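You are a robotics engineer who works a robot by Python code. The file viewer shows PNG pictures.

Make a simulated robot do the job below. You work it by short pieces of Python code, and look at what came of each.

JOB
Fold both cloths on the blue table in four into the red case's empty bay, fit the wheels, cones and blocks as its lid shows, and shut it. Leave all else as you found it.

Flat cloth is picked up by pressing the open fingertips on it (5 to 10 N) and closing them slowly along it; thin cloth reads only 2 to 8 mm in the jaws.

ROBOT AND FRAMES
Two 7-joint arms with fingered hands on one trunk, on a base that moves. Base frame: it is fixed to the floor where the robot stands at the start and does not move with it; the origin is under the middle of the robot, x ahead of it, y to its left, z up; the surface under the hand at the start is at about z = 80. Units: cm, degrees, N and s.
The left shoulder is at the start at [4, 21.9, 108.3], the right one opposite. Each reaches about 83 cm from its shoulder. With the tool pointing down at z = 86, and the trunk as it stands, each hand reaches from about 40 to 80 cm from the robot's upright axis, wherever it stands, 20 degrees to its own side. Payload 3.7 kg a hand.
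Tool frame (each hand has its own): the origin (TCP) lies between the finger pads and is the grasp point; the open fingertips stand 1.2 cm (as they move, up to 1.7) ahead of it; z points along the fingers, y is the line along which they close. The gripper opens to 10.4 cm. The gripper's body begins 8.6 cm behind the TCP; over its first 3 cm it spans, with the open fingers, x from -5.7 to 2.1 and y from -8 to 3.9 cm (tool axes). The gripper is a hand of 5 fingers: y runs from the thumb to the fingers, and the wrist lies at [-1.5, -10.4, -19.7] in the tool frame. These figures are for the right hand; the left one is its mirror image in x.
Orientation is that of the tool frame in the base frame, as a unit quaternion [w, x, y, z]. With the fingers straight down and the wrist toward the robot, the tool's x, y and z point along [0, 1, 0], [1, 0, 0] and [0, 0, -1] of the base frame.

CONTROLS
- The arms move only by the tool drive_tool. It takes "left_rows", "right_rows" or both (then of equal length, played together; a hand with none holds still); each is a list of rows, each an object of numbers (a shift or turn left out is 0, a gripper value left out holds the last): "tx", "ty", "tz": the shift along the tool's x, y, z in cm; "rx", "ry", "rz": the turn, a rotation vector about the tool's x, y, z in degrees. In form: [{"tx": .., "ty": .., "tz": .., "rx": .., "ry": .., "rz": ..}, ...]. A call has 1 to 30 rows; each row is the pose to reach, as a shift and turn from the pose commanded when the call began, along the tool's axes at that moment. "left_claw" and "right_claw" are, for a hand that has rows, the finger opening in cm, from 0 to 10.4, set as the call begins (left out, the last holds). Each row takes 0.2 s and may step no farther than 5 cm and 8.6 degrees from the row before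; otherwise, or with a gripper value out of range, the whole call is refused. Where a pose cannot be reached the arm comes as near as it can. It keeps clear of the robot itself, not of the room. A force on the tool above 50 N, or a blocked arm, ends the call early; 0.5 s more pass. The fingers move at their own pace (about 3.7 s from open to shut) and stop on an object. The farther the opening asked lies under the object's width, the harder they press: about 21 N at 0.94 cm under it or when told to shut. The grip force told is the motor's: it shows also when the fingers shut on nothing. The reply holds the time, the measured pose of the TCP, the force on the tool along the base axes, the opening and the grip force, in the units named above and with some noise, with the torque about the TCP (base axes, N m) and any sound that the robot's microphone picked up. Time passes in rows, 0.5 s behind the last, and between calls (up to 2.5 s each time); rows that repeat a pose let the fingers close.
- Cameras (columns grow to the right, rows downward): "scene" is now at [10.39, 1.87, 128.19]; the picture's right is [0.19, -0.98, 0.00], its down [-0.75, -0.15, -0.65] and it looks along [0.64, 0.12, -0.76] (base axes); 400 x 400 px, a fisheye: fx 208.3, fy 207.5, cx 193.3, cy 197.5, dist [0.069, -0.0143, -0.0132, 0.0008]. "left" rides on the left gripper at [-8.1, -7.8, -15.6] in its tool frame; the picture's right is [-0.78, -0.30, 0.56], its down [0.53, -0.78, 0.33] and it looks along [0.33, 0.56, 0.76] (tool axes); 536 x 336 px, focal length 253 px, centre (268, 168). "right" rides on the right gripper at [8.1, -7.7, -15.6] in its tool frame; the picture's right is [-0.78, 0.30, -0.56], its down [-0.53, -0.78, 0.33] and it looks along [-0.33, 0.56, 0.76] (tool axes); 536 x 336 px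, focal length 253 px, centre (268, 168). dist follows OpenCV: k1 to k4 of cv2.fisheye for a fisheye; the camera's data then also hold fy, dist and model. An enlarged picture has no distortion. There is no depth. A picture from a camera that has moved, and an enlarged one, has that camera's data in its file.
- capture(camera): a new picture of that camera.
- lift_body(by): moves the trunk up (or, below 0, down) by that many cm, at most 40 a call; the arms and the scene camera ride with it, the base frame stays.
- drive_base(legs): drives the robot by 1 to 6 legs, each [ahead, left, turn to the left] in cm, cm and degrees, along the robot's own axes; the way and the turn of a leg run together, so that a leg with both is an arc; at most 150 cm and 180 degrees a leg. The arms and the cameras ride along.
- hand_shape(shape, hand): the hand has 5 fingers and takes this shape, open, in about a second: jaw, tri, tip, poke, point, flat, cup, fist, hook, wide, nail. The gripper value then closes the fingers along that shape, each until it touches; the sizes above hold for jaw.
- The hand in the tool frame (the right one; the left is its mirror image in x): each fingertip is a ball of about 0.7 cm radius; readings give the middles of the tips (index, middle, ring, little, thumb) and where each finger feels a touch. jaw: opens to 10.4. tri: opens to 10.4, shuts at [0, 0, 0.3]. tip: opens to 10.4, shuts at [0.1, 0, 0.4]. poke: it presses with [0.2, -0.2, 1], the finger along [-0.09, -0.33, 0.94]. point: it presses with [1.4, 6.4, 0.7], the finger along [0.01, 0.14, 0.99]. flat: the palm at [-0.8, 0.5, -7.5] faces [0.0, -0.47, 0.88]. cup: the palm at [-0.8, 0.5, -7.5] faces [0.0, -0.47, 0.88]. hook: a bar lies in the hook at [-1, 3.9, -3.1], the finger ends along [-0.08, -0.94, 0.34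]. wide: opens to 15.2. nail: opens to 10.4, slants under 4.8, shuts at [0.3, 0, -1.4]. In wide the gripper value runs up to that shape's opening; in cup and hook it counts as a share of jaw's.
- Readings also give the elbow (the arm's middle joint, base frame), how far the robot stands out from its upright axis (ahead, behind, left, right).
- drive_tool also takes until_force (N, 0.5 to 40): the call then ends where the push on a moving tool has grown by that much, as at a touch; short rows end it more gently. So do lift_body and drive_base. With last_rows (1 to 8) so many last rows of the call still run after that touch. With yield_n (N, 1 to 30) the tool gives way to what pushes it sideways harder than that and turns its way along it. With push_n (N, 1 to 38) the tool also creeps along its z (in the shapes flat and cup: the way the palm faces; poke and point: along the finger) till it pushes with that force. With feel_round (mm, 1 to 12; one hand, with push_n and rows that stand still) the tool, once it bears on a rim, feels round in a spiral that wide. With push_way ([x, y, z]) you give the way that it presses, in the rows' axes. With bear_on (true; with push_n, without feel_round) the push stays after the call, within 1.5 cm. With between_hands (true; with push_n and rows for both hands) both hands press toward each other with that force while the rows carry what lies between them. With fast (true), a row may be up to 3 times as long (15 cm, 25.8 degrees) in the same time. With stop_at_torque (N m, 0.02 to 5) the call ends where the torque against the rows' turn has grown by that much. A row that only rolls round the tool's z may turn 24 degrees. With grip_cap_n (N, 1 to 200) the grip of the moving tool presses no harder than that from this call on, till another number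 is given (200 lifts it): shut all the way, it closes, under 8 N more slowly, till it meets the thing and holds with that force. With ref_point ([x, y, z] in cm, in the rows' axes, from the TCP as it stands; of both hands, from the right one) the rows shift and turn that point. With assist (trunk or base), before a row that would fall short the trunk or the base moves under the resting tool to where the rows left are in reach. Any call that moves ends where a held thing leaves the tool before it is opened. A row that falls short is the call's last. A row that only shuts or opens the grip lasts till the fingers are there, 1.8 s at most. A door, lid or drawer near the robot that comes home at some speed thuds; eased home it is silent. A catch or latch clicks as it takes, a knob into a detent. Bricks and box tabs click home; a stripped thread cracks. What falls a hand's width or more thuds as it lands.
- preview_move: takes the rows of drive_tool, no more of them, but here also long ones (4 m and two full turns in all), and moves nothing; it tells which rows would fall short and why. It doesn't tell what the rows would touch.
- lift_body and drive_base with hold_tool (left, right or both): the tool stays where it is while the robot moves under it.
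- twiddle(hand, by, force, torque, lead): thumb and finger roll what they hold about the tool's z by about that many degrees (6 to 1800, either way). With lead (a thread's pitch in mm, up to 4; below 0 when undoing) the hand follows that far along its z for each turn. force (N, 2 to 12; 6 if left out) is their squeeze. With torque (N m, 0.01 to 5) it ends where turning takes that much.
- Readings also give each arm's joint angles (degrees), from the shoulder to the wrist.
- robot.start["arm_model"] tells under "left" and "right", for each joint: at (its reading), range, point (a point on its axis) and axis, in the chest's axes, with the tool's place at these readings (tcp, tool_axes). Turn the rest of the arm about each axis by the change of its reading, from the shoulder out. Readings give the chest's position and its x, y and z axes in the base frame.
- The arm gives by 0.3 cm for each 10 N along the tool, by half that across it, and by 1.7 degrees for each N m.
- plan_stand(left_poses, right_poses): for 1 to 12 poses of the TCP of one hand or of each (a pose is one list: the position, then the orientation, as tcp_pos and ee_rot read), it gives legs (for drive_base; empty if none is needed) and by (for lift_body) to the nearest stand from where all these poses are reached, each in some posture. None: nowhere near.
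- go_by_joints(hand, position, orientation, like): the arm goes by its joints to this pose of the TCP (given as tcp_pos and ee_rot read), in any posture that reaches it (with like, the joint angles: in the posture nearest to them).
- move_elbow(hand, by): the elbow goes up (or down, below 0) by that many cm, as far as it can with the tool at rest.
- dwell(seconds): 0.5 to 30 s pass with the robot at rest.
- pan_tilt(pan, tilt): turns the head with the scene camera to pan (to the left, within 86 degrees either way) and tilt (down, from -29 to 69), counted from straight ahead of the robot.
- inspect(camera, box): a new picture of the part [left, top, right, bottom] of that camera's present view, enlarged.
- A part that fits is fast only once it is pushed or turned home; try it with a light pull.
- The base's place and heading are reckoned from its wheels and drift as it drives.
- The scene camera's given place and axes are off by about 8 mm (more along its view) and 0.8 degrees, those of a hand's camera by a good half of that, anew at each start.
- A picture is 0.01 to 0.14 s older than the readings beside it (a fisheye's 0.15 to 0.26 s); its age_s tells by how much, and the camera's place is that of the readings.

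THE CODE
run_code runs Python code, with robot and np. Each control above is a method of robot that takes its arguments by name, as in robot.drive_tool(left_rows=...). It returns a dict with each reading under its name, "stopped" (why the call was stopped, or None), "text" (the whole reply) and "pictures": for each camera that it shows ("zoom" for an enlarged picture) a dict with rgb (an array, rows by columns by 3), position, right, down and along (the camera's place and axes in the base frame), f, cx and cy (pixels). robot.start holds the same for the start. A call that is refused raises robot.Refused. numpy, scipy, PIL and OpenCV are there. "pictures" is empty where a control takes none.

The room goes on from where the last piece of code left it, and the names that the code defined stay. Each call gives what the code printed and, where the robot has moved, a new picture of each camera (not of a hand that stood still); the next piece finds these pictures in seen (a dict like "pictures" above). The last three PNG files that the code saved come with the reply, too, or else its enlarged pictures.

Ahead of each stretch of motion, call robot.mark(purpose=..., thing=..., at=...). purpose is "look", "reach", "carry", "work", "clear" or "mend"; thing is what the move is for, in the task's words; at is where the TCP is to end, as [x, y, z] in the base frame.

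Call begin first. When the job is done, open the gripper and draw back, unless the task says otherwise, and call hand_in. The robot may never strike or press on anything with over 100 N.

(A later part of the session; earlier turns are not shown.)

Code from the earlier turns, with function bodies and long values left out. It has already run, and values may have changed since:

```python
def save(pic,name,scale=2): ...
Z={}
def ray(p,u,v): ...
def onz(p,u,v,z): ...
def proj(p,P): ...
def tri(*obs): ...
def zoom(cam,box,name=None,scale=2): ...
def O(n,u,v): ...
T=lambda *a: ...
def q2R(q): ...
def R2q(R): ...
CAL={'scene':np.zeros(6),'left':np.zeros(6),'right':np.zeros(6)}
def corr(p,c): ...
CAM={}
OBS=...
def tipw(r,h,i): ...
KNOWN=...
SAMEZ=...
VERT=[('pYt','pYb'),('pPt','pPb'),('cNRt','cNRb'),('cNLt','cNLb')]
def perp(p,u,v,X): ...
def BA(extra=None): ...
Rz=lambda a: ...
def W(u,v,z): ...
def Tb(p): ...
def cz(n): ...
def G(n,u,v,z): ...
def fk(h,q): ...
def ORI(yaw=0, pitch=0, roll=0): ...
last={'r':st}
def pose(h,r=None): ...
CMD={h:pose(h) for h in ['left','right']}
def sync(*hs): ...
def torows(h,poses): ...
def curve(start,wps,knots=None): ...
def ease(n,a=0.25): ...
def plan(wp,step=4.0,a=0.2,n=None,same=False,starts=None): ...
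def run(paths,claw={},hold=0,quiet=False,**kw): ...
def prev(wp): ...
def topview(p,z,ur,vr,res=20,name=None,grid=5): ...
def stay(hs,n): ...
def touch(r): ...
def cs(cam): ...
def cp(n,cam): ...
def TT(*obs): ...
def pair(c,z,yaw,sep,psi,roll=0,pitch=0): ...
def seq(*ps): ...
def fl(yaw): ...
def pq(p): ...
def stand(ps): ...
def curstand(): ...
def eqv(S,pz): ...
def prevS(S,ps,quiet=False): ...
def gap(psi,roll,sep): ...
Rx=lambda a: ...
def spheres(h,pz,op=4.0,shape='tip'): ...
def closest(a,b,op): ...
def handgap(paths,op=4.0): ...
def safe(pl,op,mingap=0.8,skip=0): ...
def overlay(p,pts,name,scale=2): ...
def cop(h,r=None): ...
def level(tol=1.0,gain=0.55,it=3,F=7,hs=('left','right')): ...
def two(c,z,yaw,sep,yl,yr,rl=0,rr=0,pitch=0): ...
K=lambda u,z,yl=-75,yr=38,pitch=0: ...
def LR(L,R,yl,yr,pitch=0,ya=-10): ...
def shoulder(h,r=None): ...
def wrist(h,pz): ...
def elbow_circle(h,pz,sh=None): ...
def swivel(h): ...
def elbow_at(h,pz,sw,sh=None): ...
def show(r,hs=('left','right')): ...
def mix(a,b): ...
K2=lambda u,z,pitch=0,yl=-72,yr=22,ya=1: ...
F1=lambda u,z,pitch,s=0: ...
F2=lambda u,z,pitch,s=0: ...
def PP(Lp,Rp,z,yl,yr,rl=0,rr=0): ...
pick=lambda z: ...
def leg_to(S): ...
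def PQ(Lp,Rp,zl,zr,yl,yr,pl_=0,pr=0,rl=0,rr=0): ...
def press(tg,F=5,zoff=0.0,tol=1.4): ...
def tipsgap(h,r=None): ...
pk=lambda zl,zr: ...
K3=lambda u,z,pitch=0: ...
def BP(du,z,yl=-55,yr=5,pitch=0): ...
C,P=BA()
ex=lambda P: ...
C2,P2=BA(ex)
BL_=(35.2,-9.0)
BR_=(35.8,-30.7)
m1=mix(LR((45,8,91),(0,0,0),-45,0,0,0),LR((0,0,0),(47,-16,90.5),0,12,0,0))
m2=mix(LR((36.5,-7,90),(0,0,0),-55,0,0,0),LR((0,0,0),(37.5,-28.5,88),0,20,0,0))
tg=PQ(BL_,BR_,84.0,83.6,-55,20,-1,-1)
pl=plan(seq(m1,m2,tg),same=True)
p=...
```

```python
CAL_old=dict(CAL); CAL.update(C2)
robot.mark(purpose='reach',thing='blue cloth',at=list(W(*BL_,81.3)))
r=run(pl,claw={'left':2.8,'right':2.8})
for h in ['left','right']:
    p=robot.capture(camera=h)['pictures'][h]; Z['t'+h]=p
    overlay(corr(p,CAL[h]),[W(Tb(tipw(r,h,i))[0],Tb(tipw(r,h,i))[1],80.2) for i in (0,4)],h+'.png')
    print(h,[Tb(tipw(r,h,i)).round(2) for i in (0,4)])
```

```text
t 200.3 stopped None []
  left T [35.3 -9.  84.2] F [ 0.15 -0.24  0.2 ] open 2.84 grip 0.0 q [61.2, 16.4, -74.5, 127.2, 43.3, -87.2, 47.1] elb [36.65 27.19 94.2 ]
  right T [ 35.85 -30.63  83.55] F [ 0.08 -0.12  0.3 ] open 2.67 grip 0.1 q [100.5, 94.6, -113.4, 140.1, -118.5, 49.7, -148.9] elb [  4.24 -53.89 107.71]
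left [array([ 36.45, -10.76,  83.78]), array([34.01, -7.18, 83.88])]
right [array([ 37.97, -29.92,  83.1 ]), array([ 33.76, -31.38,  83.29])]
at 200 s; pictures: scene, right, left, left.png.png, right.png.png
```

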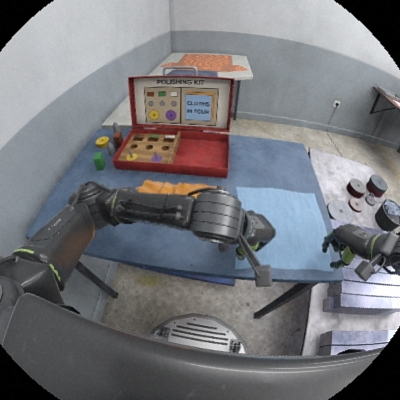

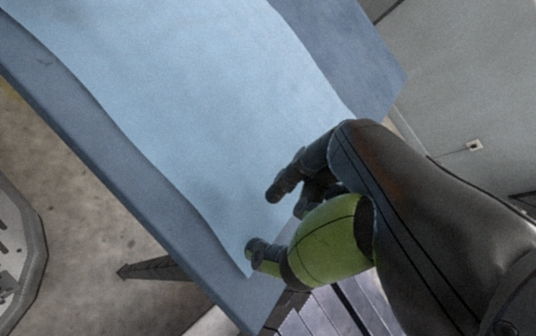

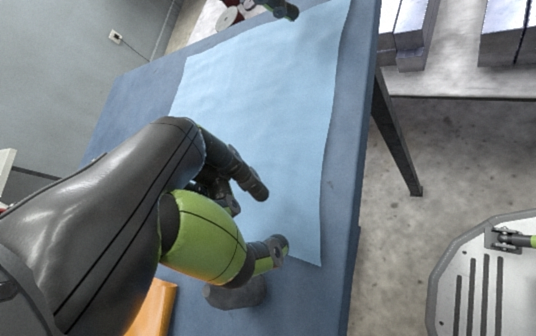

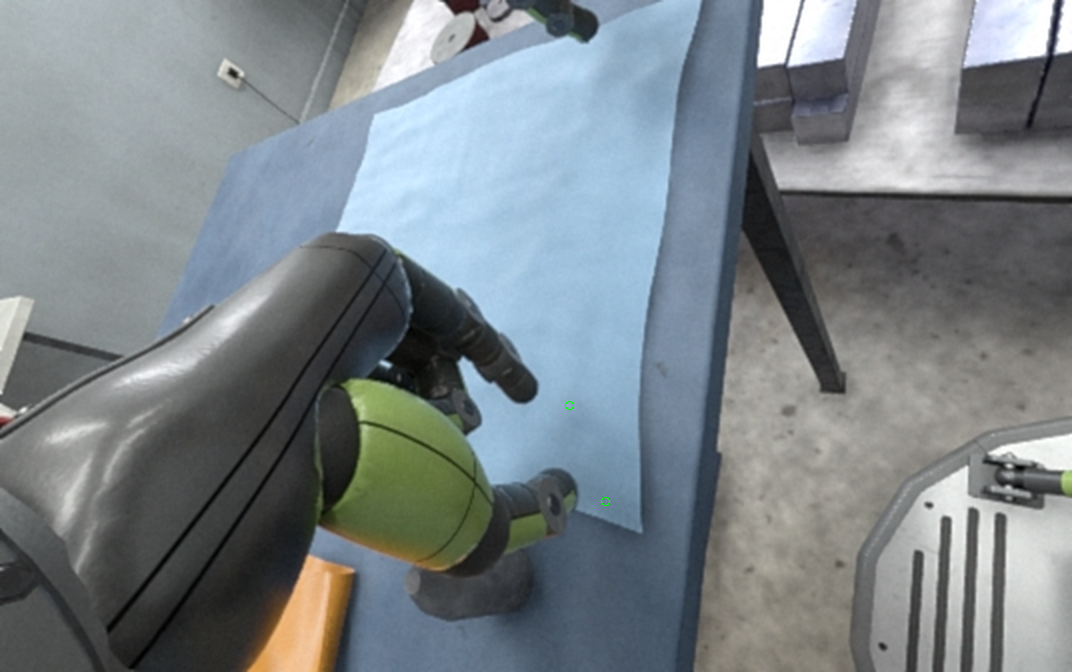

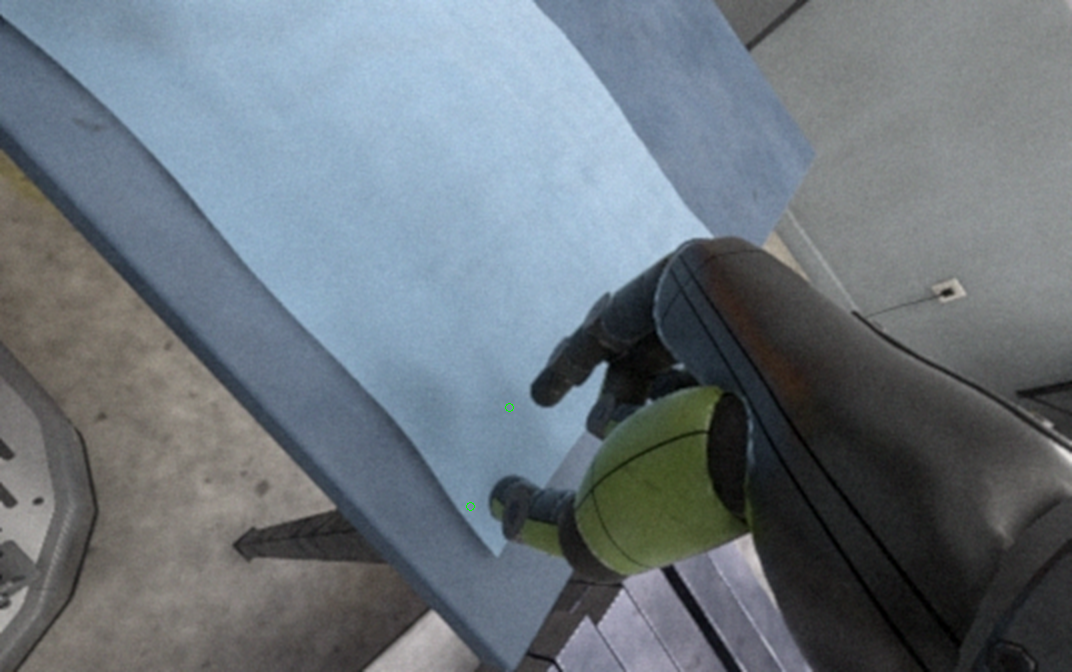

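```python
BL_=(35.2,-9.2); BR_=(36.1,-30.7)
tg=PQ(BL_,BR_,81.6,81.2,-55,20,-1,-1)
ok=press(tg,F=5); print(ok); touch(last['r'])
```

```text
t 201.4 stopped None []
  left T [35.24 -9.29 81.21] F [ 0.68 -0.15  5.2 ] open 2.84 grip 0.0 q [57.8, 17.2, -77.6, 125.7, 38.4, -83.6, 46.3] elb [35.64 27.74 92.59]
  right T [ 36.11 -30.66  81.06] F [ 0.25 -1.18  5.8 ] open 2.67 grip 0.2 q [96.9, 92.7, -116.2, 138.2, -124.7, 45.4, -145.8] elb [  5.24 -53.92 107.79]
cop {'left': np.float64(0.2995004307528466), 'right': np.float64(0.7056771719749757)} {'left': 5.2, 'right': 5.8}
True
left_mean force: [0.36, -0.04, 1.53]
left_moment: [-0.02, -0.01, -0.01]
left_touch: [[-0.28, 2.26, 1.2], -, -, -, -]
right_mean force: [0.51, -0.87, 5.77]
right_moment: [0.04, -0.02, 0.0]
right_touch: [[0.36, 2.3, 1.2], -, -, -, -]
at 201 s; pictures: scene, right, left
```

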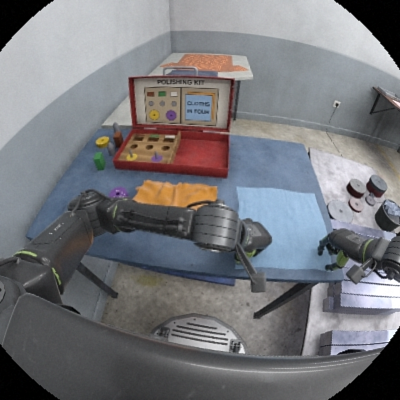

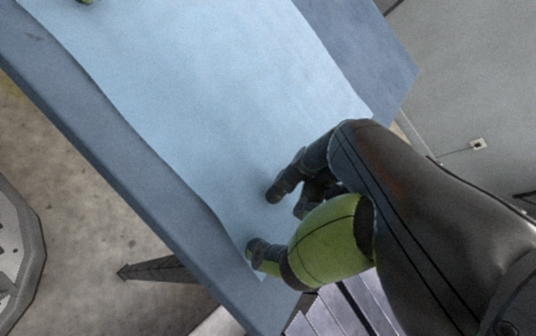

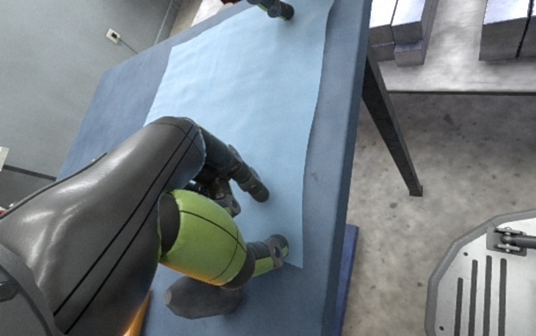

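```python
r=run(stay(['left','right'],8),claw={'left':0,'right':0},push_n=5)
print([tipsgap(h) for h in ['left','right']]); touch(r)
```

```text
t 208.0 stopped None []
  left T [35.18 -9.31 81.18] F [ 0.45 -1.23  5.7 ] open 0.0 grip 21.0 q [57.7, 17.2, -77.6, 125.7, 38.3, -83.7, 46.3] elb [35.62 27.65 92.5 ]
  right T [ 36.01 -30.62  81.08] F [-0.07  0.63  2.8 ] open 0.0 grip 21.2 q [96.9, 92.6, -116.0, 138.3, -124.4, 45.7, -145.8] elb [  5.24 -53.92 107.79]
[0.87, 0.87]
left_mean force: [0.06, -1.0, 4.94]
left_moment: [-0.02, 0.02, -0.01]
right_mean force: [-0.24, 0.65, 2.81]
right_moment: [0.03, 0.07, 0.02]
at 209 s; pictures: scene, right, left
```

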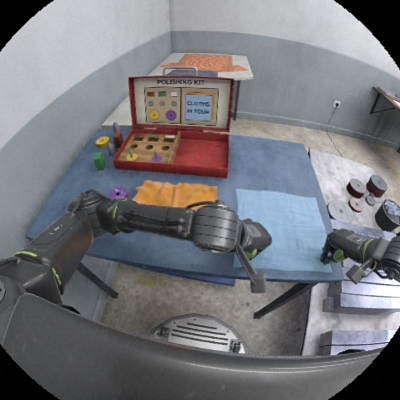

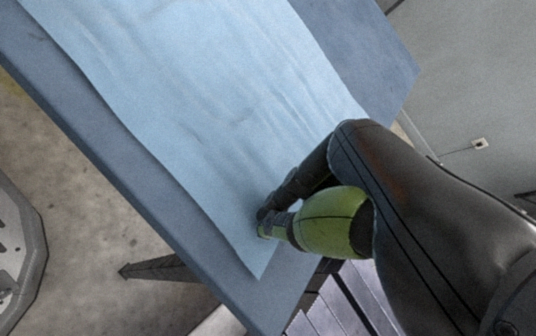

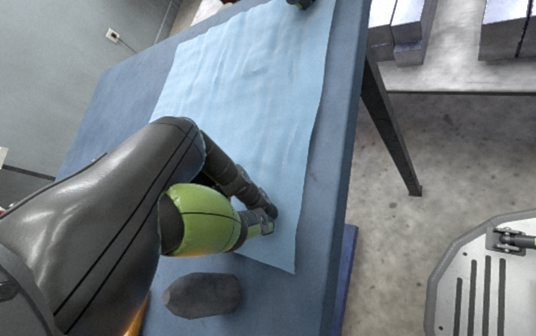

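```python
def BP(du,z,yl=-55,yr=20,pitch=0,inw=0.2): return LR((BL_[0]+du,BL_[1]-inw,z),(BR_[0]+du-0.3,BR_[1]+inw,z),yl,yr,pitch,ya=0)
arc=[BP(0.8,84.5),BP(4,88.5,-53,18,-3),BP(10,90.5,-50,14,-8),BP(16,88,-47,9,-14),BP(19.5,85,-45,6,-18),BP(20.8,82.9,-45,5,-20)]
full=plan(seq(*arc),same=True,step=2.5); print(len(full['left']),safe(full,0.5))
robot.mark(purpose='work',thing='blue cloth',at=list(arc[-1]['left'][0]))
pl=plan(seq(*arc[:2]),same=True,step=2.0)
r=run(pl)
```

```text
gap [13.9 13.9 13.8 13.5 13.2 12.8 12.4 11.9 11.4 11.  10.5 10.1  9.7  9.6  9.5  9.5]
every row is in reach
16 True
t 213.4 stopped None []
  left T [39.18 -9.37 88.15] F [ 0.37 -0.18  0.1 ] open 0.0 grip 3.0 q [65.5, 15.5, -67.3, 120.3, 52.4, -87.8, 43.0] elb [37.78 26.75 96.5 ]
  right T [ 39.91 -30.54  88.37] F [ 0.1  -0.02  0.2 ] open 0.0 grip 3.0 q [103.9, 86.0, -104.2, 133.3, -105.7, 58.6, -149.2] elb [  8.96 -53.8  109.21]
at 214 s; pictures: scene, right, left
```

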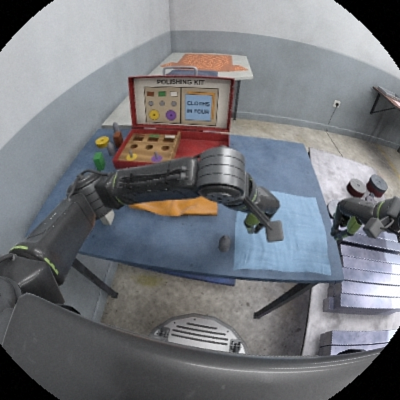

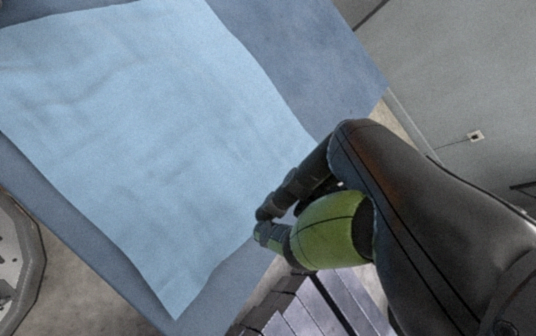

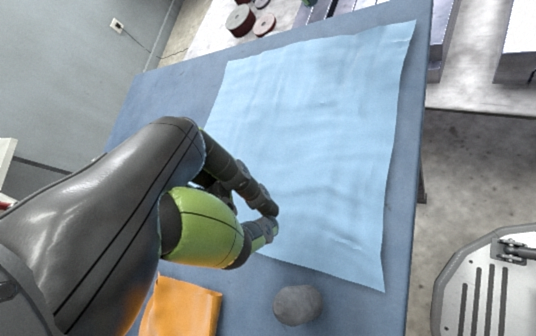

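```python
print(last['r']['text'][:900])
L_=cs('left'); R_=cs('right')
print('L cam NL',Tb(onz(L_,385,292,80.15)),'NR',Tb(onz(L_,416,20,80.15)),'FR',Tb(onz(L_,228,61,80.15)))
print('R cam NR',Tb(onz(R_,174,320,80.15)))
topview(cs('scene'),80.15,(25,70),(-42,5),res=16,name='top0')
topview(L_,80.15,(25,70),(-42,5),res=16,name='topL')
topview(R_,80.15,(25,70),(-42,5),res=16,name='topR')
```

```text
t: 213.4
left_tcp_pos: [40.28, -0.67, 88.15]
left_ee_rot: [-0.007, 0.908, 0.418, -0.024]
left_force: [0.4, -0.1, 0.1]
left_moment: [0.02, 0.05, -0.03]
left_opening: 0.0
left_finger_force: 3.0
left_shape: tip
left_fingertips: [[-0.3, 0.39, 0.44], [0.88, -0.29, -5.38], [2.56, -0.57, -6.02], [3.68, -0.72, -6.72], [0.26, -0.67, 0.18]]
left_joint angles: [65.5, 15.5, -67.3, 120.3, 52.4, -87.8, 43.0]
left_elbow: [31.1, 34.29, 96.5]
right_tcp_pos: [45.57, -21.18, 88.37]
right_ee_rot: [-0.018, 0.495, 0.869, -0.019]
right_force: [0.1, 0.0, 0.2]
right_moment: [-0.01, 0.03, 0.0]
right_opening: 0.0
right_finger_force: 3.0
right_shape: tip
right_fingertips: [[0.24, 0.23, 0.43], [-0.97, -0.42, -4.82], [-2.51, -0.65, -5.57], [-3.75, -0.78, -6.36], [-0.25, -0.73, 0.32]]
right_joint angles: [103.9, 86.0, -104.2, 133.3, -105.7, 58.6, -149.2]
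right_elbow: [20.39, -50.59, 109.21]
left joints allow a turn ab
L cam NL [32.15 -6.08 80.15] NR [ 32.08 -32.3   80.15] FR [ 58.35 -32.91  80.15]
R cam NR [ 32.05 -32.31  80.15]
at 214 s; pictures: top0.png, topL.png, topR.png
```

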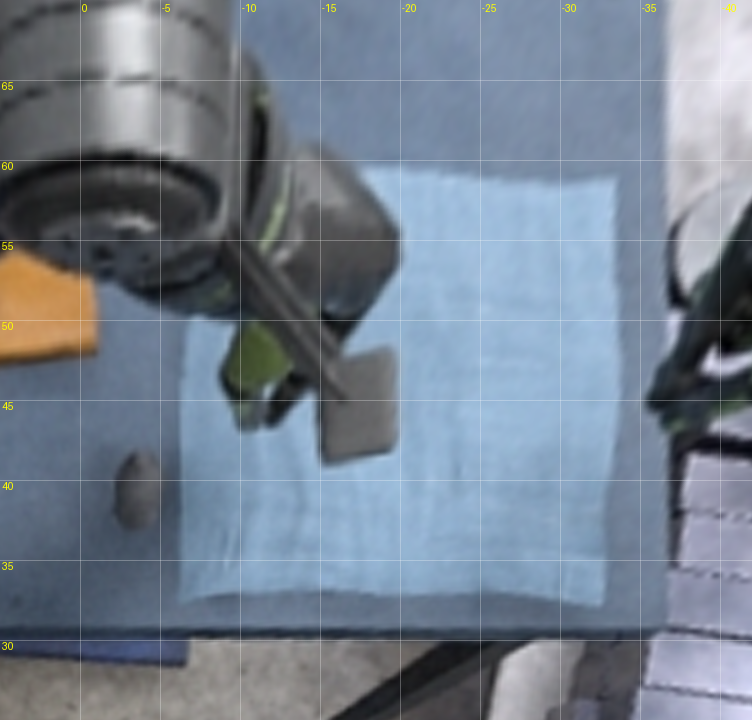

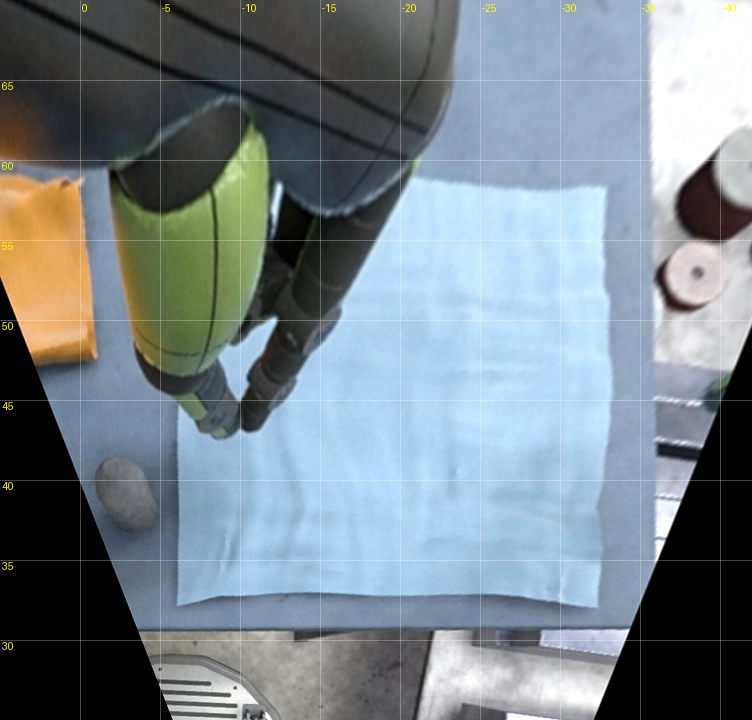

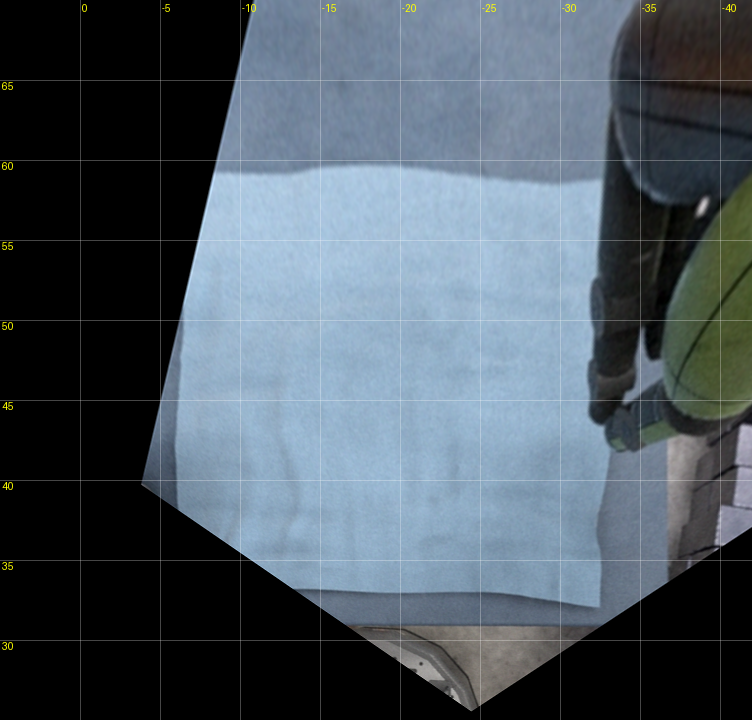

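```python
OFF={'left':np.array([0.01,0.045,-0.03]),'right':np.array([0.0,0.03,0.0])}
def cop(h,r=None):
    r=r or last['r']; p,R=pose(h,r); F=np.array(r[h+'_force']); M=(np.array(r[h+'_moment'])-OFF[h])*100
    F=R.T@F; M=R.T@M; z=1.15
    return np.array([(z*F[0]-M[1])/F[2],(M[0]+z*F[1])/F[2]])
BL_=(35.2,-9.5); BR_=(35.9,-29.9)
robot.mark(purpose='mend',thing='blue cloth',at=list(W(*BL_,81.3)))
pl=plan(seq(PQ(BL_,BR_,84.5,84.3,-55,20,0.3,0.3),PQ(BL_,BR_,81.6,81.4,-55,20,0.3,0.3)),same=True,step=2.0); print(len(pl['left']))
r=run(pl,claw={'left':4.2,'right':4.2})
print(r['left_moment'],r['right_moment'])
r=run(stay(['left','right'],4),push_n=7); touch(r); print([cop(h) for h in ['left','right']]); print(r['left_fingertips'],r['right_fingertips'])
```

```text
7
t 217.1 stopped None []
  left T [35.15 -9.44 81.31] F [0.26 0.25 0.3 ] open 4.26 grip 0.0 q [57.7, 17.5, -78.1, 126.3, 37.3, -83.0, 46.9] elb [35.57 27.86 92.61]
  right T [ 35.94 -29.95  81.29] F [ 0.17 -0.14  0.4 ] open 4.38 grip 0.1 q [92.7, 92.3, -112.5, 139.9, -127.6, 45.6, -142.8] elb [  5.46 -53.98 108.01]
[-0.03, 0.03, -0.03] [0.01, 0.06, 0.02]
t 218.4 stopped None []
  left T [35.11 -9.44 81.19] F [0.35 0.64 7.  ] open 4.29 grip 0.0 q [57.6, 17.4, -78.2, 126.0, 37.2, -82.8, 46.7] elb [35.55 27.77 92.48]
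  right T [ 35.91 -29.92  81.  ] F [-1.6  -0.77  7.8 ] open 3.86 grip 0.0 q [92.1, 91.9, -112.7, 139.5, -128.3, 45.2, -142.4] elb [  5.66 -53.9  107.98]
left_mean force: [-0.1, 0.26, 5.99]
left_moment: [0.17, 0.17, -0.03]
left_touch: [-, -, -, -, [-0.31, -3.26, 1.16]]
right_mean force: [-0.1, -0.48, 5.37]
right_moment: [-0.16, 0.24, 0.0]
right_touch: [-, -, -, -, [0.29, -2.9, 1.26]]
[array([ 0.38, -2.81]), array([-0.25, -3.11])]
[[0.03, 2.98, 0.37], [0.9, -0.22, -4.63], [2.5, -0.65, -5.56], [3.57, -0.8, -6.19], [0.03, -2.88, 0.23]] [[0.05, 2.04, 0.29], [-0.88, -0.36, -5.06], [-2.55, -0.78, -5.79], [-3.59, -0.82, -6.51], [-0.06, -2.54, 0.19]]
at 218 s; pictures: scene, right, left
```

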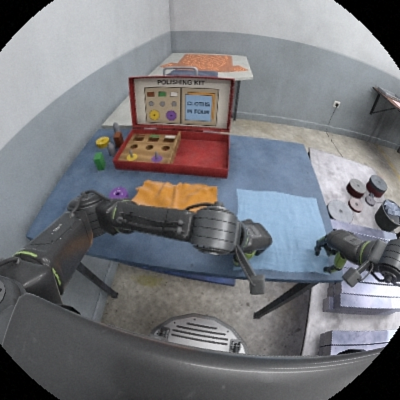

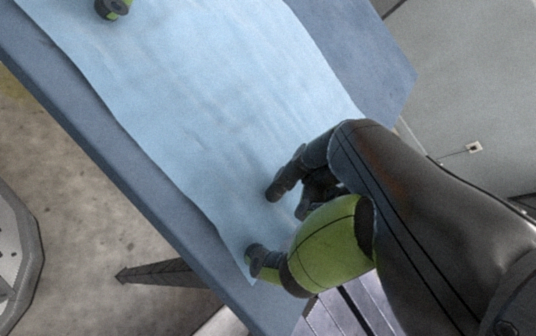

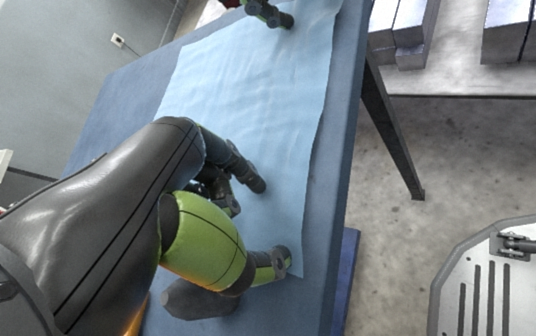

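```python
r=run({h:[(CMD[h][0],CMD[h][1]@Rx(0.9))]*3 for h in ['left','right']},push_n=8); touch(r); print([cop(h) for h in ['left','right']]); print(r['left_fingertips'],r['right_fingertips'])
for h in ['left','right']:
    R=pose(h)[1]; print(h,'pitch',np.degrees(np.arcsin(R[2,1])),'roll',np.degrees(np.arcsin(R[2,0])))
```

```text
t 219.6 stopped None []
  left T [35.12 -9.4  81.19] F [0.15 0.68 7.5 ] open 4.15 grip 0.0 q [57.9, 17.0, -78.0, 125.4, 38.3, -83.5, 46.5] elb [35.69 27.53 92.7 ]
  right T [ 36.02 -29.82  81.04] F [-0.01 -0.51  9.3 ] open 4.0 grip 0.1 q [92.2, 91.5, -112.4, 139.3, -127.8, 45.5, -142.5] elb [  5.85 -53.96 107.99]
left_mean force: [0.23, 0.67, 7.73]
left_moment: [-0.01, 0.0, -0.05]
left_touch: [[-0.31, 2.88, 1.22], -, -, -, -]
right_mean force: [0.17, -0.15, 8.14]
right_moment: [0.01, 0.07, 0.04]
right_touch: [[0.32, 3.04, 1.21], -, -, -, -]
[array([0.14, 0.71]), array([ 0.38, -0.28])]
[[-0.04, 2.75, 0.37], [0.9, -0.22, -4.63], [2.5, -0.65, -5.56], [3.57, -0.8, -6.19], [-0.1, -2.83, 0.34]] [[-0.06, 2.61, 0.39], [-0.86, -0.39, -4.61], [-2.5, -0.72, -5.52], [-3.64, -0.77, -6.19], [0.02, -2.99, 0.29]]
left pitch -0.8141122686367892 roll -0.14236756617990784
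right pitch -0.14605786728147263 roll -0.21060330909274066
at 220 s; pictures: scene
```

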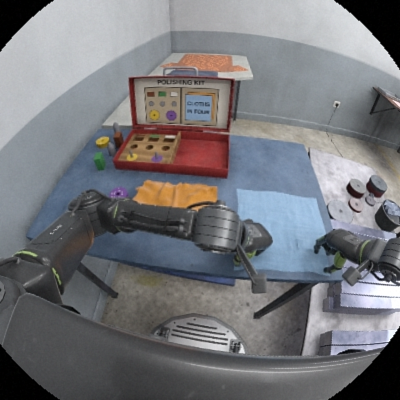

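```python
robot.mark(purpose='reach',thing='blue cloth',at=list(W(*BL_,81.2)))
r=run(stay(['left','right'],3),claw={'left':1.8,'right':1.8},push_n=8)
touch(r); print([cop(h) for h in ['left','right']]); print(r['left_fingertips'],r['right_fingertips'])
zoom('left',(200,150,350,300),'a',1); zoom('right',(200,150,350,300),'b',1)
```

```text
t 222.0 stopped None []
  left T [35.07 -9.49 81.1 ] F [-0.13 -0.59  9.3 ] open 0.93 grip 0.1 q [57.6, 17.1, -78.1, 125.6, 37.8, -83.0, 46.5] elb [35.65 27.65 92.51]
  right T [ 36.01 -29.83  80.93] F [-0.29  0.06  8.7 ] open 1.16 grip 0.9 q [91.8, 91.4, -112.4, 139.1, -128.0, 45.3, -142.4] elb [  5.97 -53.97 107.98]
left_mean force: [0.01, -0.8, 9.44]
left_moment: [-0.02, 0.03, -0.03]
left_touch: [[-0.35, 0.81, 1.12], -, -, -, [-0.39, -1.17, 1.04]]
right_mean force: [-0.07, -0.04, 9.3]
right_moment: [0.01, 0.06, 0.01]
right_touch: [[0.42, 1.0, 1.18], -, -, -, [0.41, -1.25, 1.08]]
[array([-0.07,  0.29]), array([ 0.26, -0.19])]
[[-0.12, 0.69, 0.36], [0.78, -0.42, -5.0], [2.48, -0.69, -5.76], [3.61, -0.78, -6.47], [-0.06, -0.89, 0.13]] [[0.12, 0.93, 0.32], [-0.83, -0.3, -5.13], [-2.5, -0.65, -5.95], [-3.58, -0.75, -6.52], [-0.09, -0.88, 0.22]]
at 222 s; pictures: scene, right, left, a.png, b.png
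```

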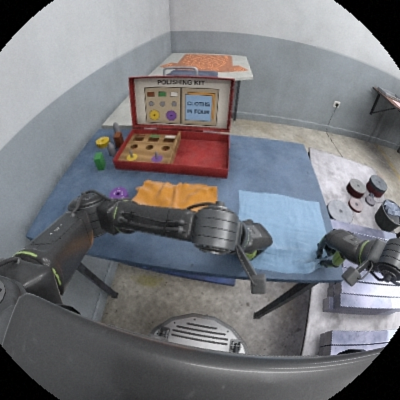

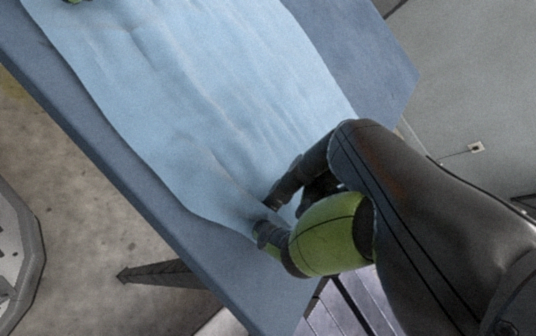

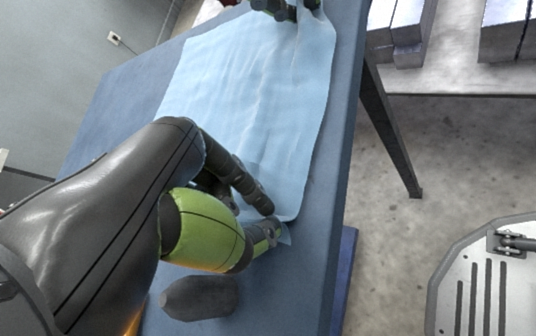

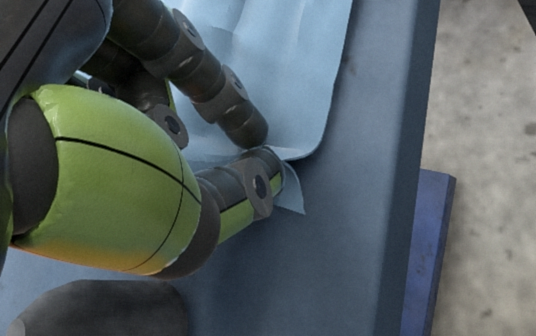

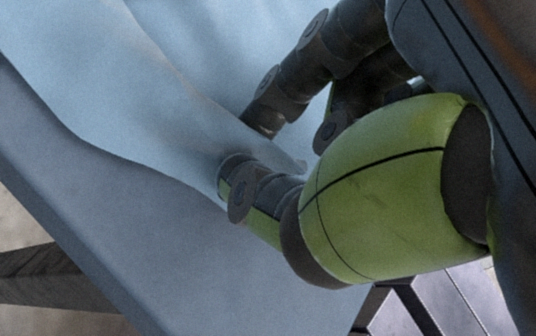

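```python
r=run(stay(['left','right'],3),claw={'left':0,'right':0},push_n=6)
print([tipsgap(h) for h in ['left','right']])
BL_=(35.1,-9.5); BR_=(36.0,-29.85)
def BP(du,z,yl=-55,yr=20,pitch=0,inw=0.1): return LR((BL_[0]+du,BL_[1]-inw,z),(BR_[0]+du-0.3,BR_[1]+inw,z),yl,yr,pitch,ya=0)
arc=[BP(0.8,84.5),BP(4,88.5,-53,18,-3),BP(10,90.5,-50,14,-8),BP(16,88,-47,9,-14),BP(19.5,85,-45,6,-18),BP(20.8,82.9,-45,5,-20)]
robot.mark(purpose='work',thing='blue cloth',at=list(arc[-1]['left'][0]))
pl=plan(seq(*arc[:2]),same=True,step=2.0)
r=run(pl); print([tipsgap(h) for h in ['left','right']])
```

```text
t 223.3 stopped None []
  left T [35.11 -9.44 81.12] F [ 0.01 -0.41  5.8 ] open 0.41 grip 20.9 q [57.8, 17.0, -78.1, 125.6, 37.9, -83.4, 46.5] elb [35.62 27.53 92.6 ]
  right T [ 35.98 -29.87  80.92] F [-0.09  0.53  4.9 ] open 0.78 grip 21.4 q [91.8, 91.6, -112.3, 139.2, -127.8, 45.3, -142.5] elb [  5.85 -53.94 108.  ]
[1.43, 1.35]
t 225.0 stopped None []
  left T [39.19 -9.59 88.17] F [-0.3  -0.44  0.  ] open 0.38 grip 21.0 q [65.6, 15.3, -67.5, 119.9, 52.6, -87.4, 43.2] elb [37.84 26.64 96.62]
  right T [ 39.79 -29.77  88.25] F [-0.04 -0.2   0.1 ] open 0.75 grip 21.3 q [99.7, 84.7, -100.2, 134.0, -106.7, 59.6, -146.8] elb [  9.69 -53.76 109.21]
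[1.43, 1.35]
at 225 s; pictures: scene, right, left
```

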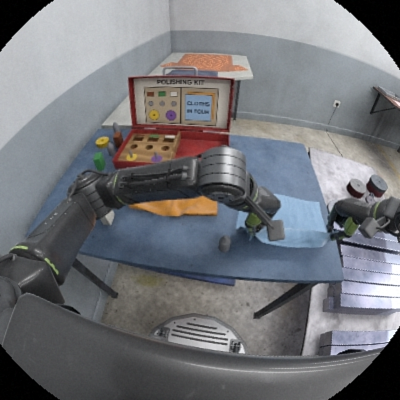

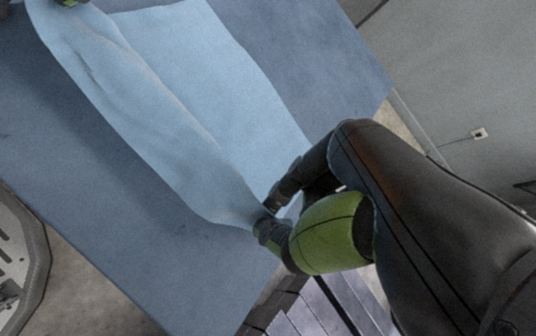

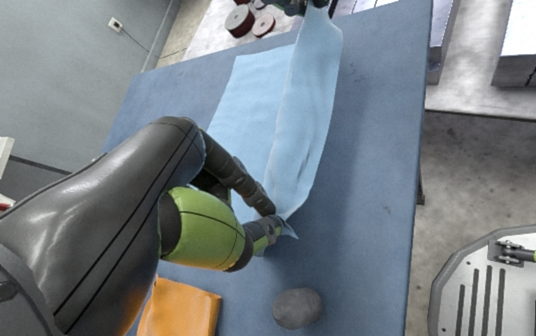

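```python
L_=cs('left'); R_=cs('right')
print('L cam FR',Tb(onz(L_,236,56,80.15)))
print('R cam FL',Tb(onz(R_,205,-2,80.15)),[Tb(onz(R_,*q,80.15)).round(1) for q in [(232,35),(265,75),(290,115),(309,147)]])
topview(cs('scene'),80.15,(25,70),(-42,5),res=16,name='top0')
topview(R_,80.15,(25,70),(-42,5),res=16,name='topR')
```

```text
L cam FR [ 56.8  -33.76  80.15]
R cam FL [58.99 -7.65 80.15] [array([ 58.5, -13.2,  80.2]), array([ 58.6, -19.8,  80.2]), array([ 57.5, -26. ,  80.2]), array([ 56.4, -31. ,  80.2])]
at 225 s; pictures: top0.png, topR.png
```

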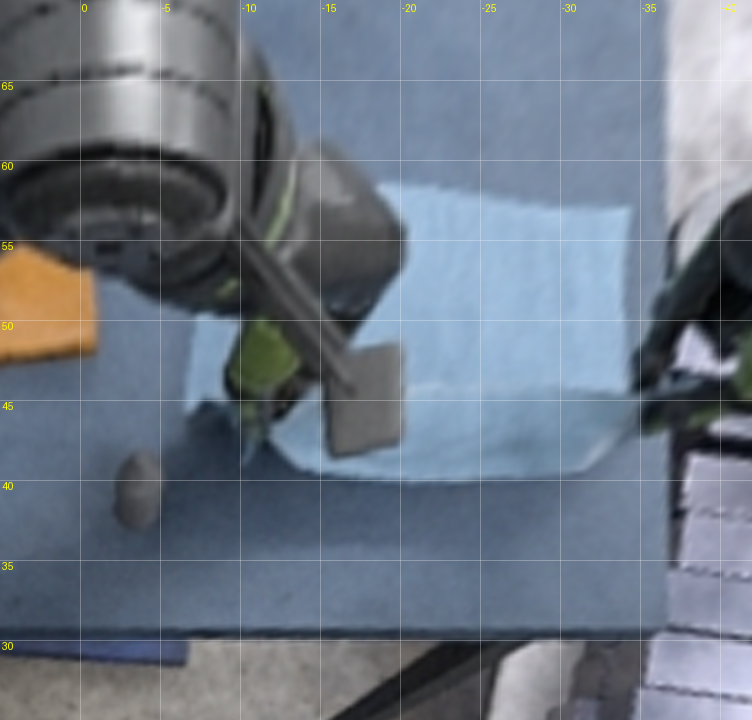

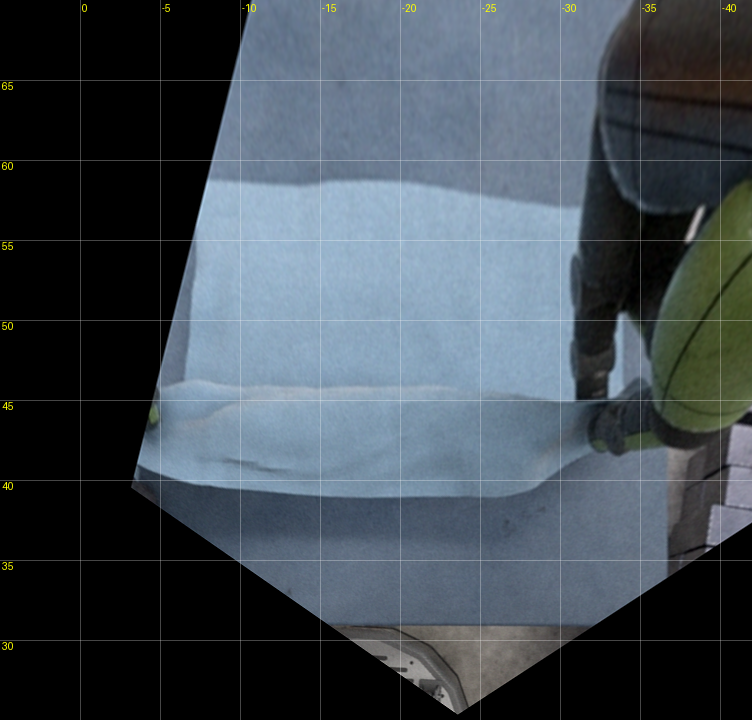

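```python
L0_,L1_=np.array([35.1,-9.5]),np.array([55.2,-10.6]); R0_,R1_=np.array([36.0,-29.85]),np.array([52.1,-30.8])
def BS(s,zl,zr,yl,yr,pitch): return LR((*(L0_+s*(L1_-L0_)),zl),(*(R0_+s*(R1_-R0_)),zr),yl,yr,pitch,ya=-5)
arc=[BS(.49,90.2,89,-52,12,-8),BS(.77,88,87.2,-51,6,-14),BS(.94,85,84.6,-50,2,-19),BS(1,82.9,82.7,-50,0,-22)]
pl=plan(seq(*arc),same=True,step=2.0); print(len(pl['left']))
if safe(pl,0.5):
    r=run(pl); print([tipsgap(h) for h in ['left','right']])
    zoom('scene',(215,150,365,300),'a',1)
```

```text
13
gap [12.1 11.8 11.5 11.2 10.8 10.4 10.   9.6  9.3  8.9  8.7  8.5  8.5]
every row is in reach
t 228.0 stopped None []
  left T [ 55.29 -10.64  82.54] F [ 0.63 -0.86  0.6 ] open 0.38 grip 21.1 q [68.9, 3.3, -61.8, 62.8, 70.4, -79.4, 9.1] elb [38.84 20.07 98.21]
  right T [ 52.12 -30.83  82.3 ] F [ 0.29 -0.06  0.3 ] open 0.75 grip 20.8 q [94.4, 54.7, -103.7, 94.2, -96.8, 67.0, -141.3] elb [ 25.13 -47.96 109.8 ]
[1.32, 1.38]
at 228 s; pictures: scene, right, left, a.png
```

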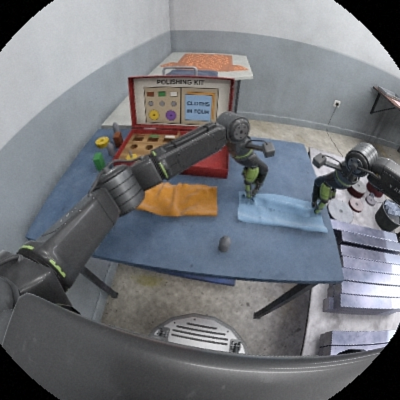

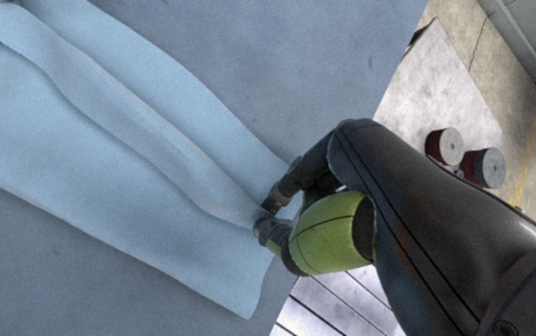

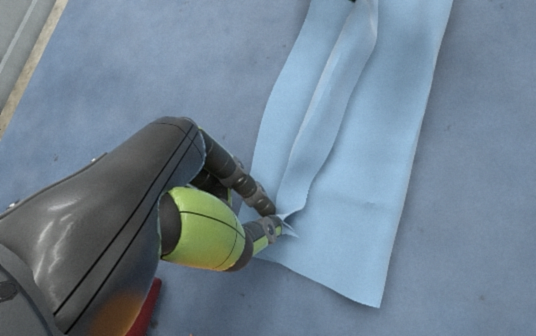

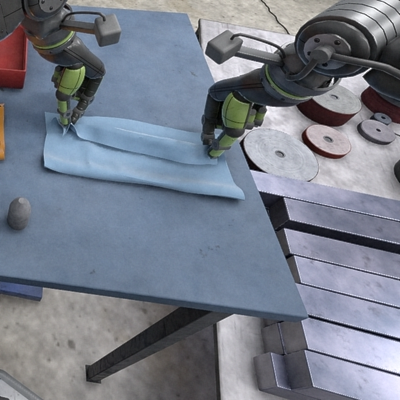

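```python
topview(cs('right'),80.4,(38,66),(-40,0),res=20,name='topR0')
robot.mark(purpose='clear',thing='blue cloth',at=list(W(56,-10.8,88)))
a=BS(1,83.0,82.8,-50,0,-22); b=BS(1.04,88.5,88.3,-50,0,-14)
pl=plan(seq(b),same=True,step=1.8)
pl={h:[CMD[h]]*3+pl[h] for h in pl}
r=run(pl,claw={'left':3.4,'right':3.4})
zoom('scene',(215,150,365,300),'a',1)
```

```text
t 230.7 stopped None []
  left T [ 56.17 -10.61  88.07] F [ 0.46 -0.72  0.2 ] open 3.57 grip 0.0 q [73.6, 6.0, -61.9, 70.9, 68.6, -79.7, 13.3] elb [ 39.68  21.42 100.7 ]
  right T [ 52.83 -30.84  87.94] F [ 0.13 -0.34  0.3 ] open 3.42 grip 0.2 q [101.2, 58.4, -102.9, 100.8, -99.4, 67.5, -137.9] elb [ 23.14 -49.08 111.81]
at 231 s; pictures: scene, right, left, topR0.png, a.png
```

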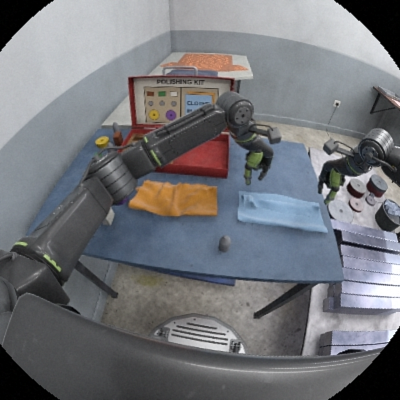

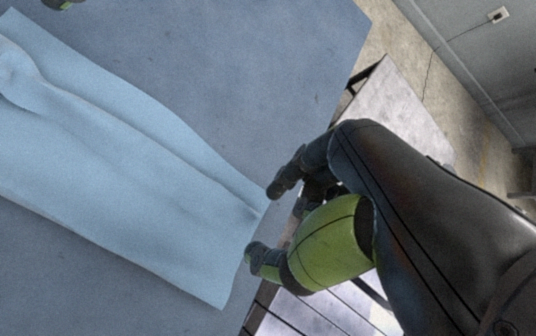

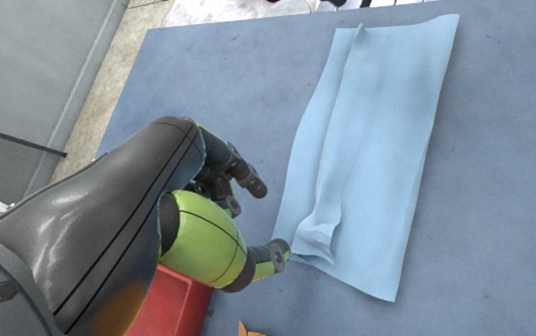

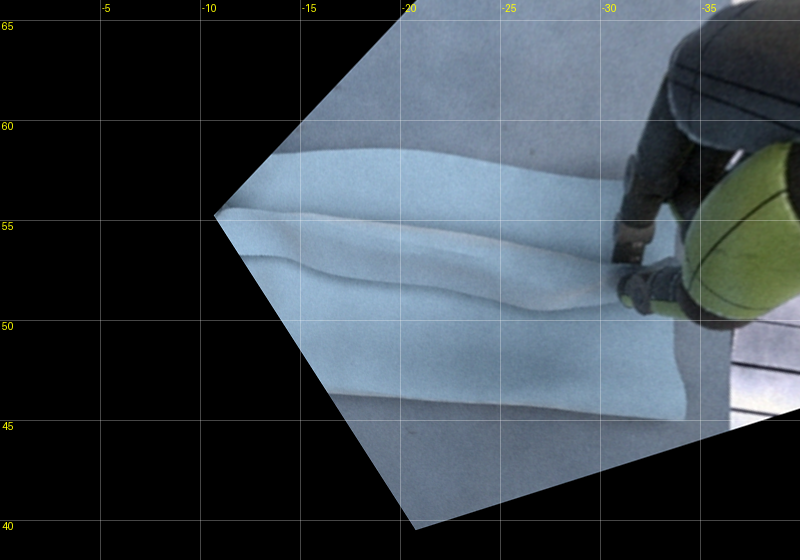

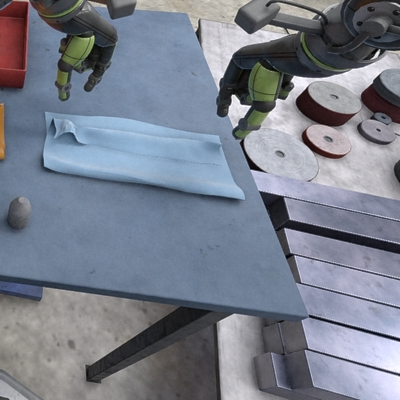

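```python
a=zoom('left',(230,0,480,320),'a',2); b=zoom('right',(0,0,300,320),'b',2); c=zoom('scene',(228,170,338,250),'c',2)
```

```text
at 231 s; pictures: a.png, b.png, c.png
```

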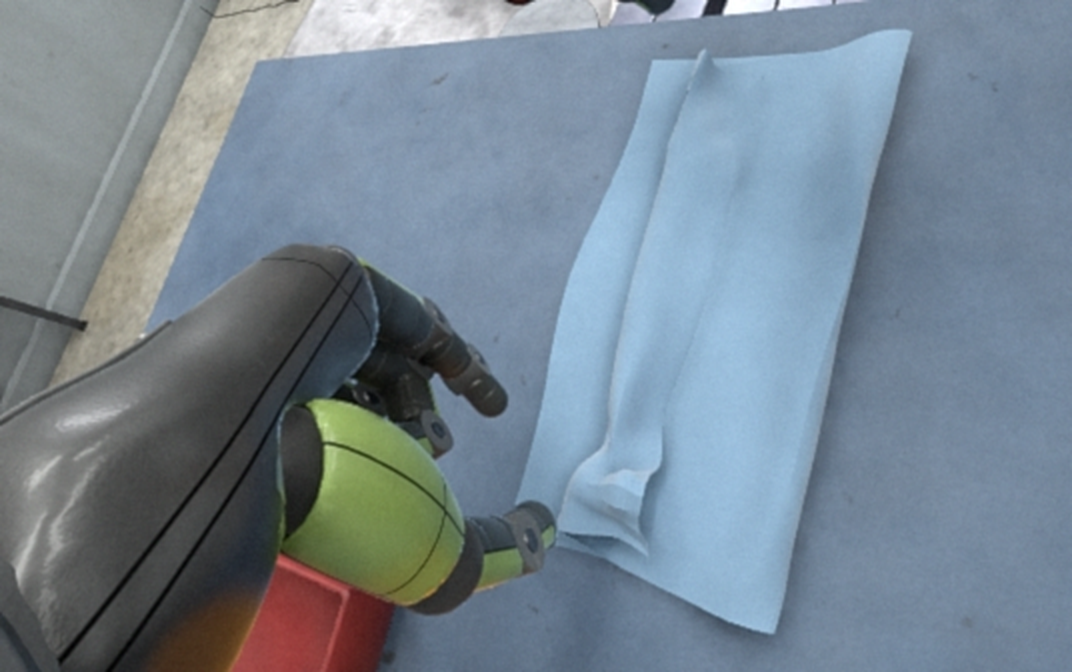

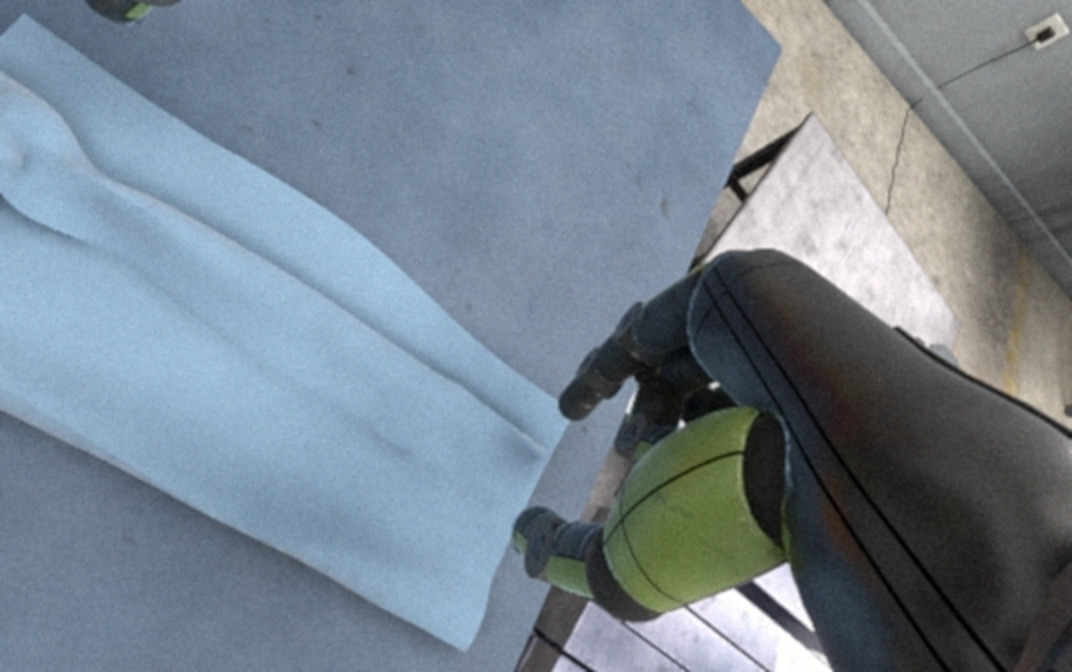

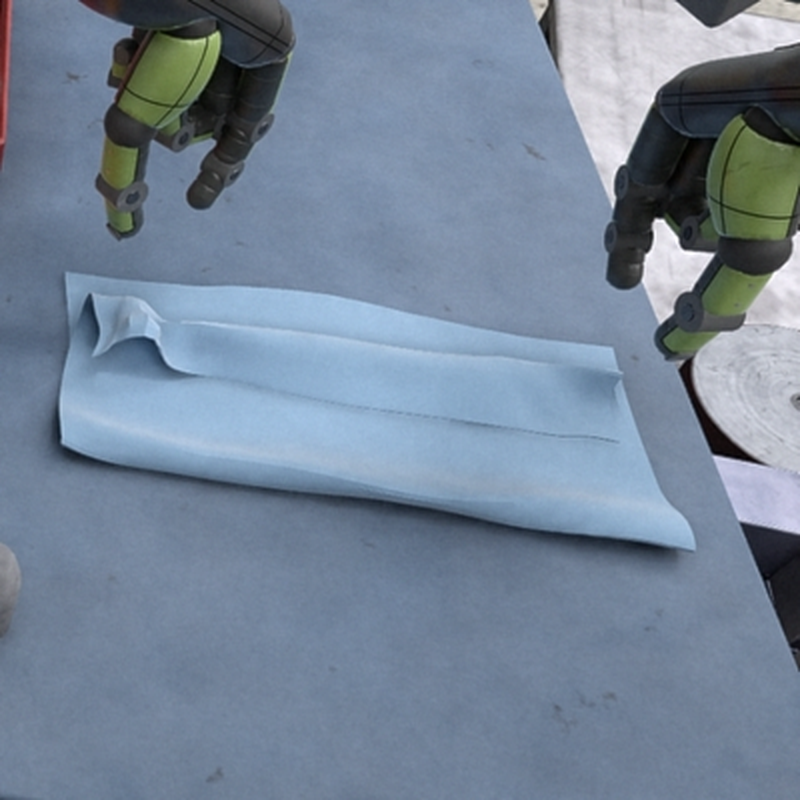

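```python
CAM.update(a='left',b='right',c='scene')
def T2(*o): return TT(*[(cz(n),u/2,v/2) for n,u,v in o])
print('corner',T2(('a',648,553),('c',92,356)))
print('hairpin L',T2(('a',558,530),('c',92,294)))
print('crest',T2(('a',650,472),('c',156,337)))
print('hem down',T2(('a',660,425),('c',196,375),('b',90,243)))
print('hairpin R',T2(('a',704,49),('c',623,372),('b',543,456)))
print('FR',T2(('a',652,61),('c',612,348)),'FL',T2(('b',24,14),('c',66,272)))
print('fold R',T2(('a',910,32),('c',695,549),('b',467,651)),'fold L',T2(('a',773,632),('c',62,442)))
print('hem R',G('c',620,441,80.5),'hem mid',G('c',400,412,80.5))
topview(cz('c'),80.5,(40,64),(-38,-2),res=28,name='topS',grid=2)
topview(cz('a'),80.5,(40,64),(-38,-2),res=28,name='topL',grid=2)
zoom('left',(265,195,355,285),'d',2)
```

```text
corner (array([51.73, -8.32, 81.42]), [0.06, 0.06])
hairpin L (array([55.47, -8.24, 81.73]), [0.05, 0.05])
crest (array([ 52.2 , -11.27,  82.71]), [0.25, 0.25])
hem down (array([ 52.51, -13.65,  79.97]), [0.18, 0.12, 0.14])
hairpin R (array([ 53.92, -32.89,  81.63]), [0.08, 0.07, 0.09])
FR (array([ 57.16, -34.36,  79.54]), [0.01, 0.01]) FL (array([58.55, -7.24, 79.96]), [0.16, 0.16])
fold R (array([ 45.15, -33.94,  80.71]), [0.07, 0.04, 0.06]) fold L (array([46.86, -6.96, 81.03]), [0.06, 0.06])
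hem R [ 50.65 -32.47  80.5 ] hem mid [ 51.02 -22.74  80.5 ]
at 231 s; pictures: topS.png, topL.png, d.png
```

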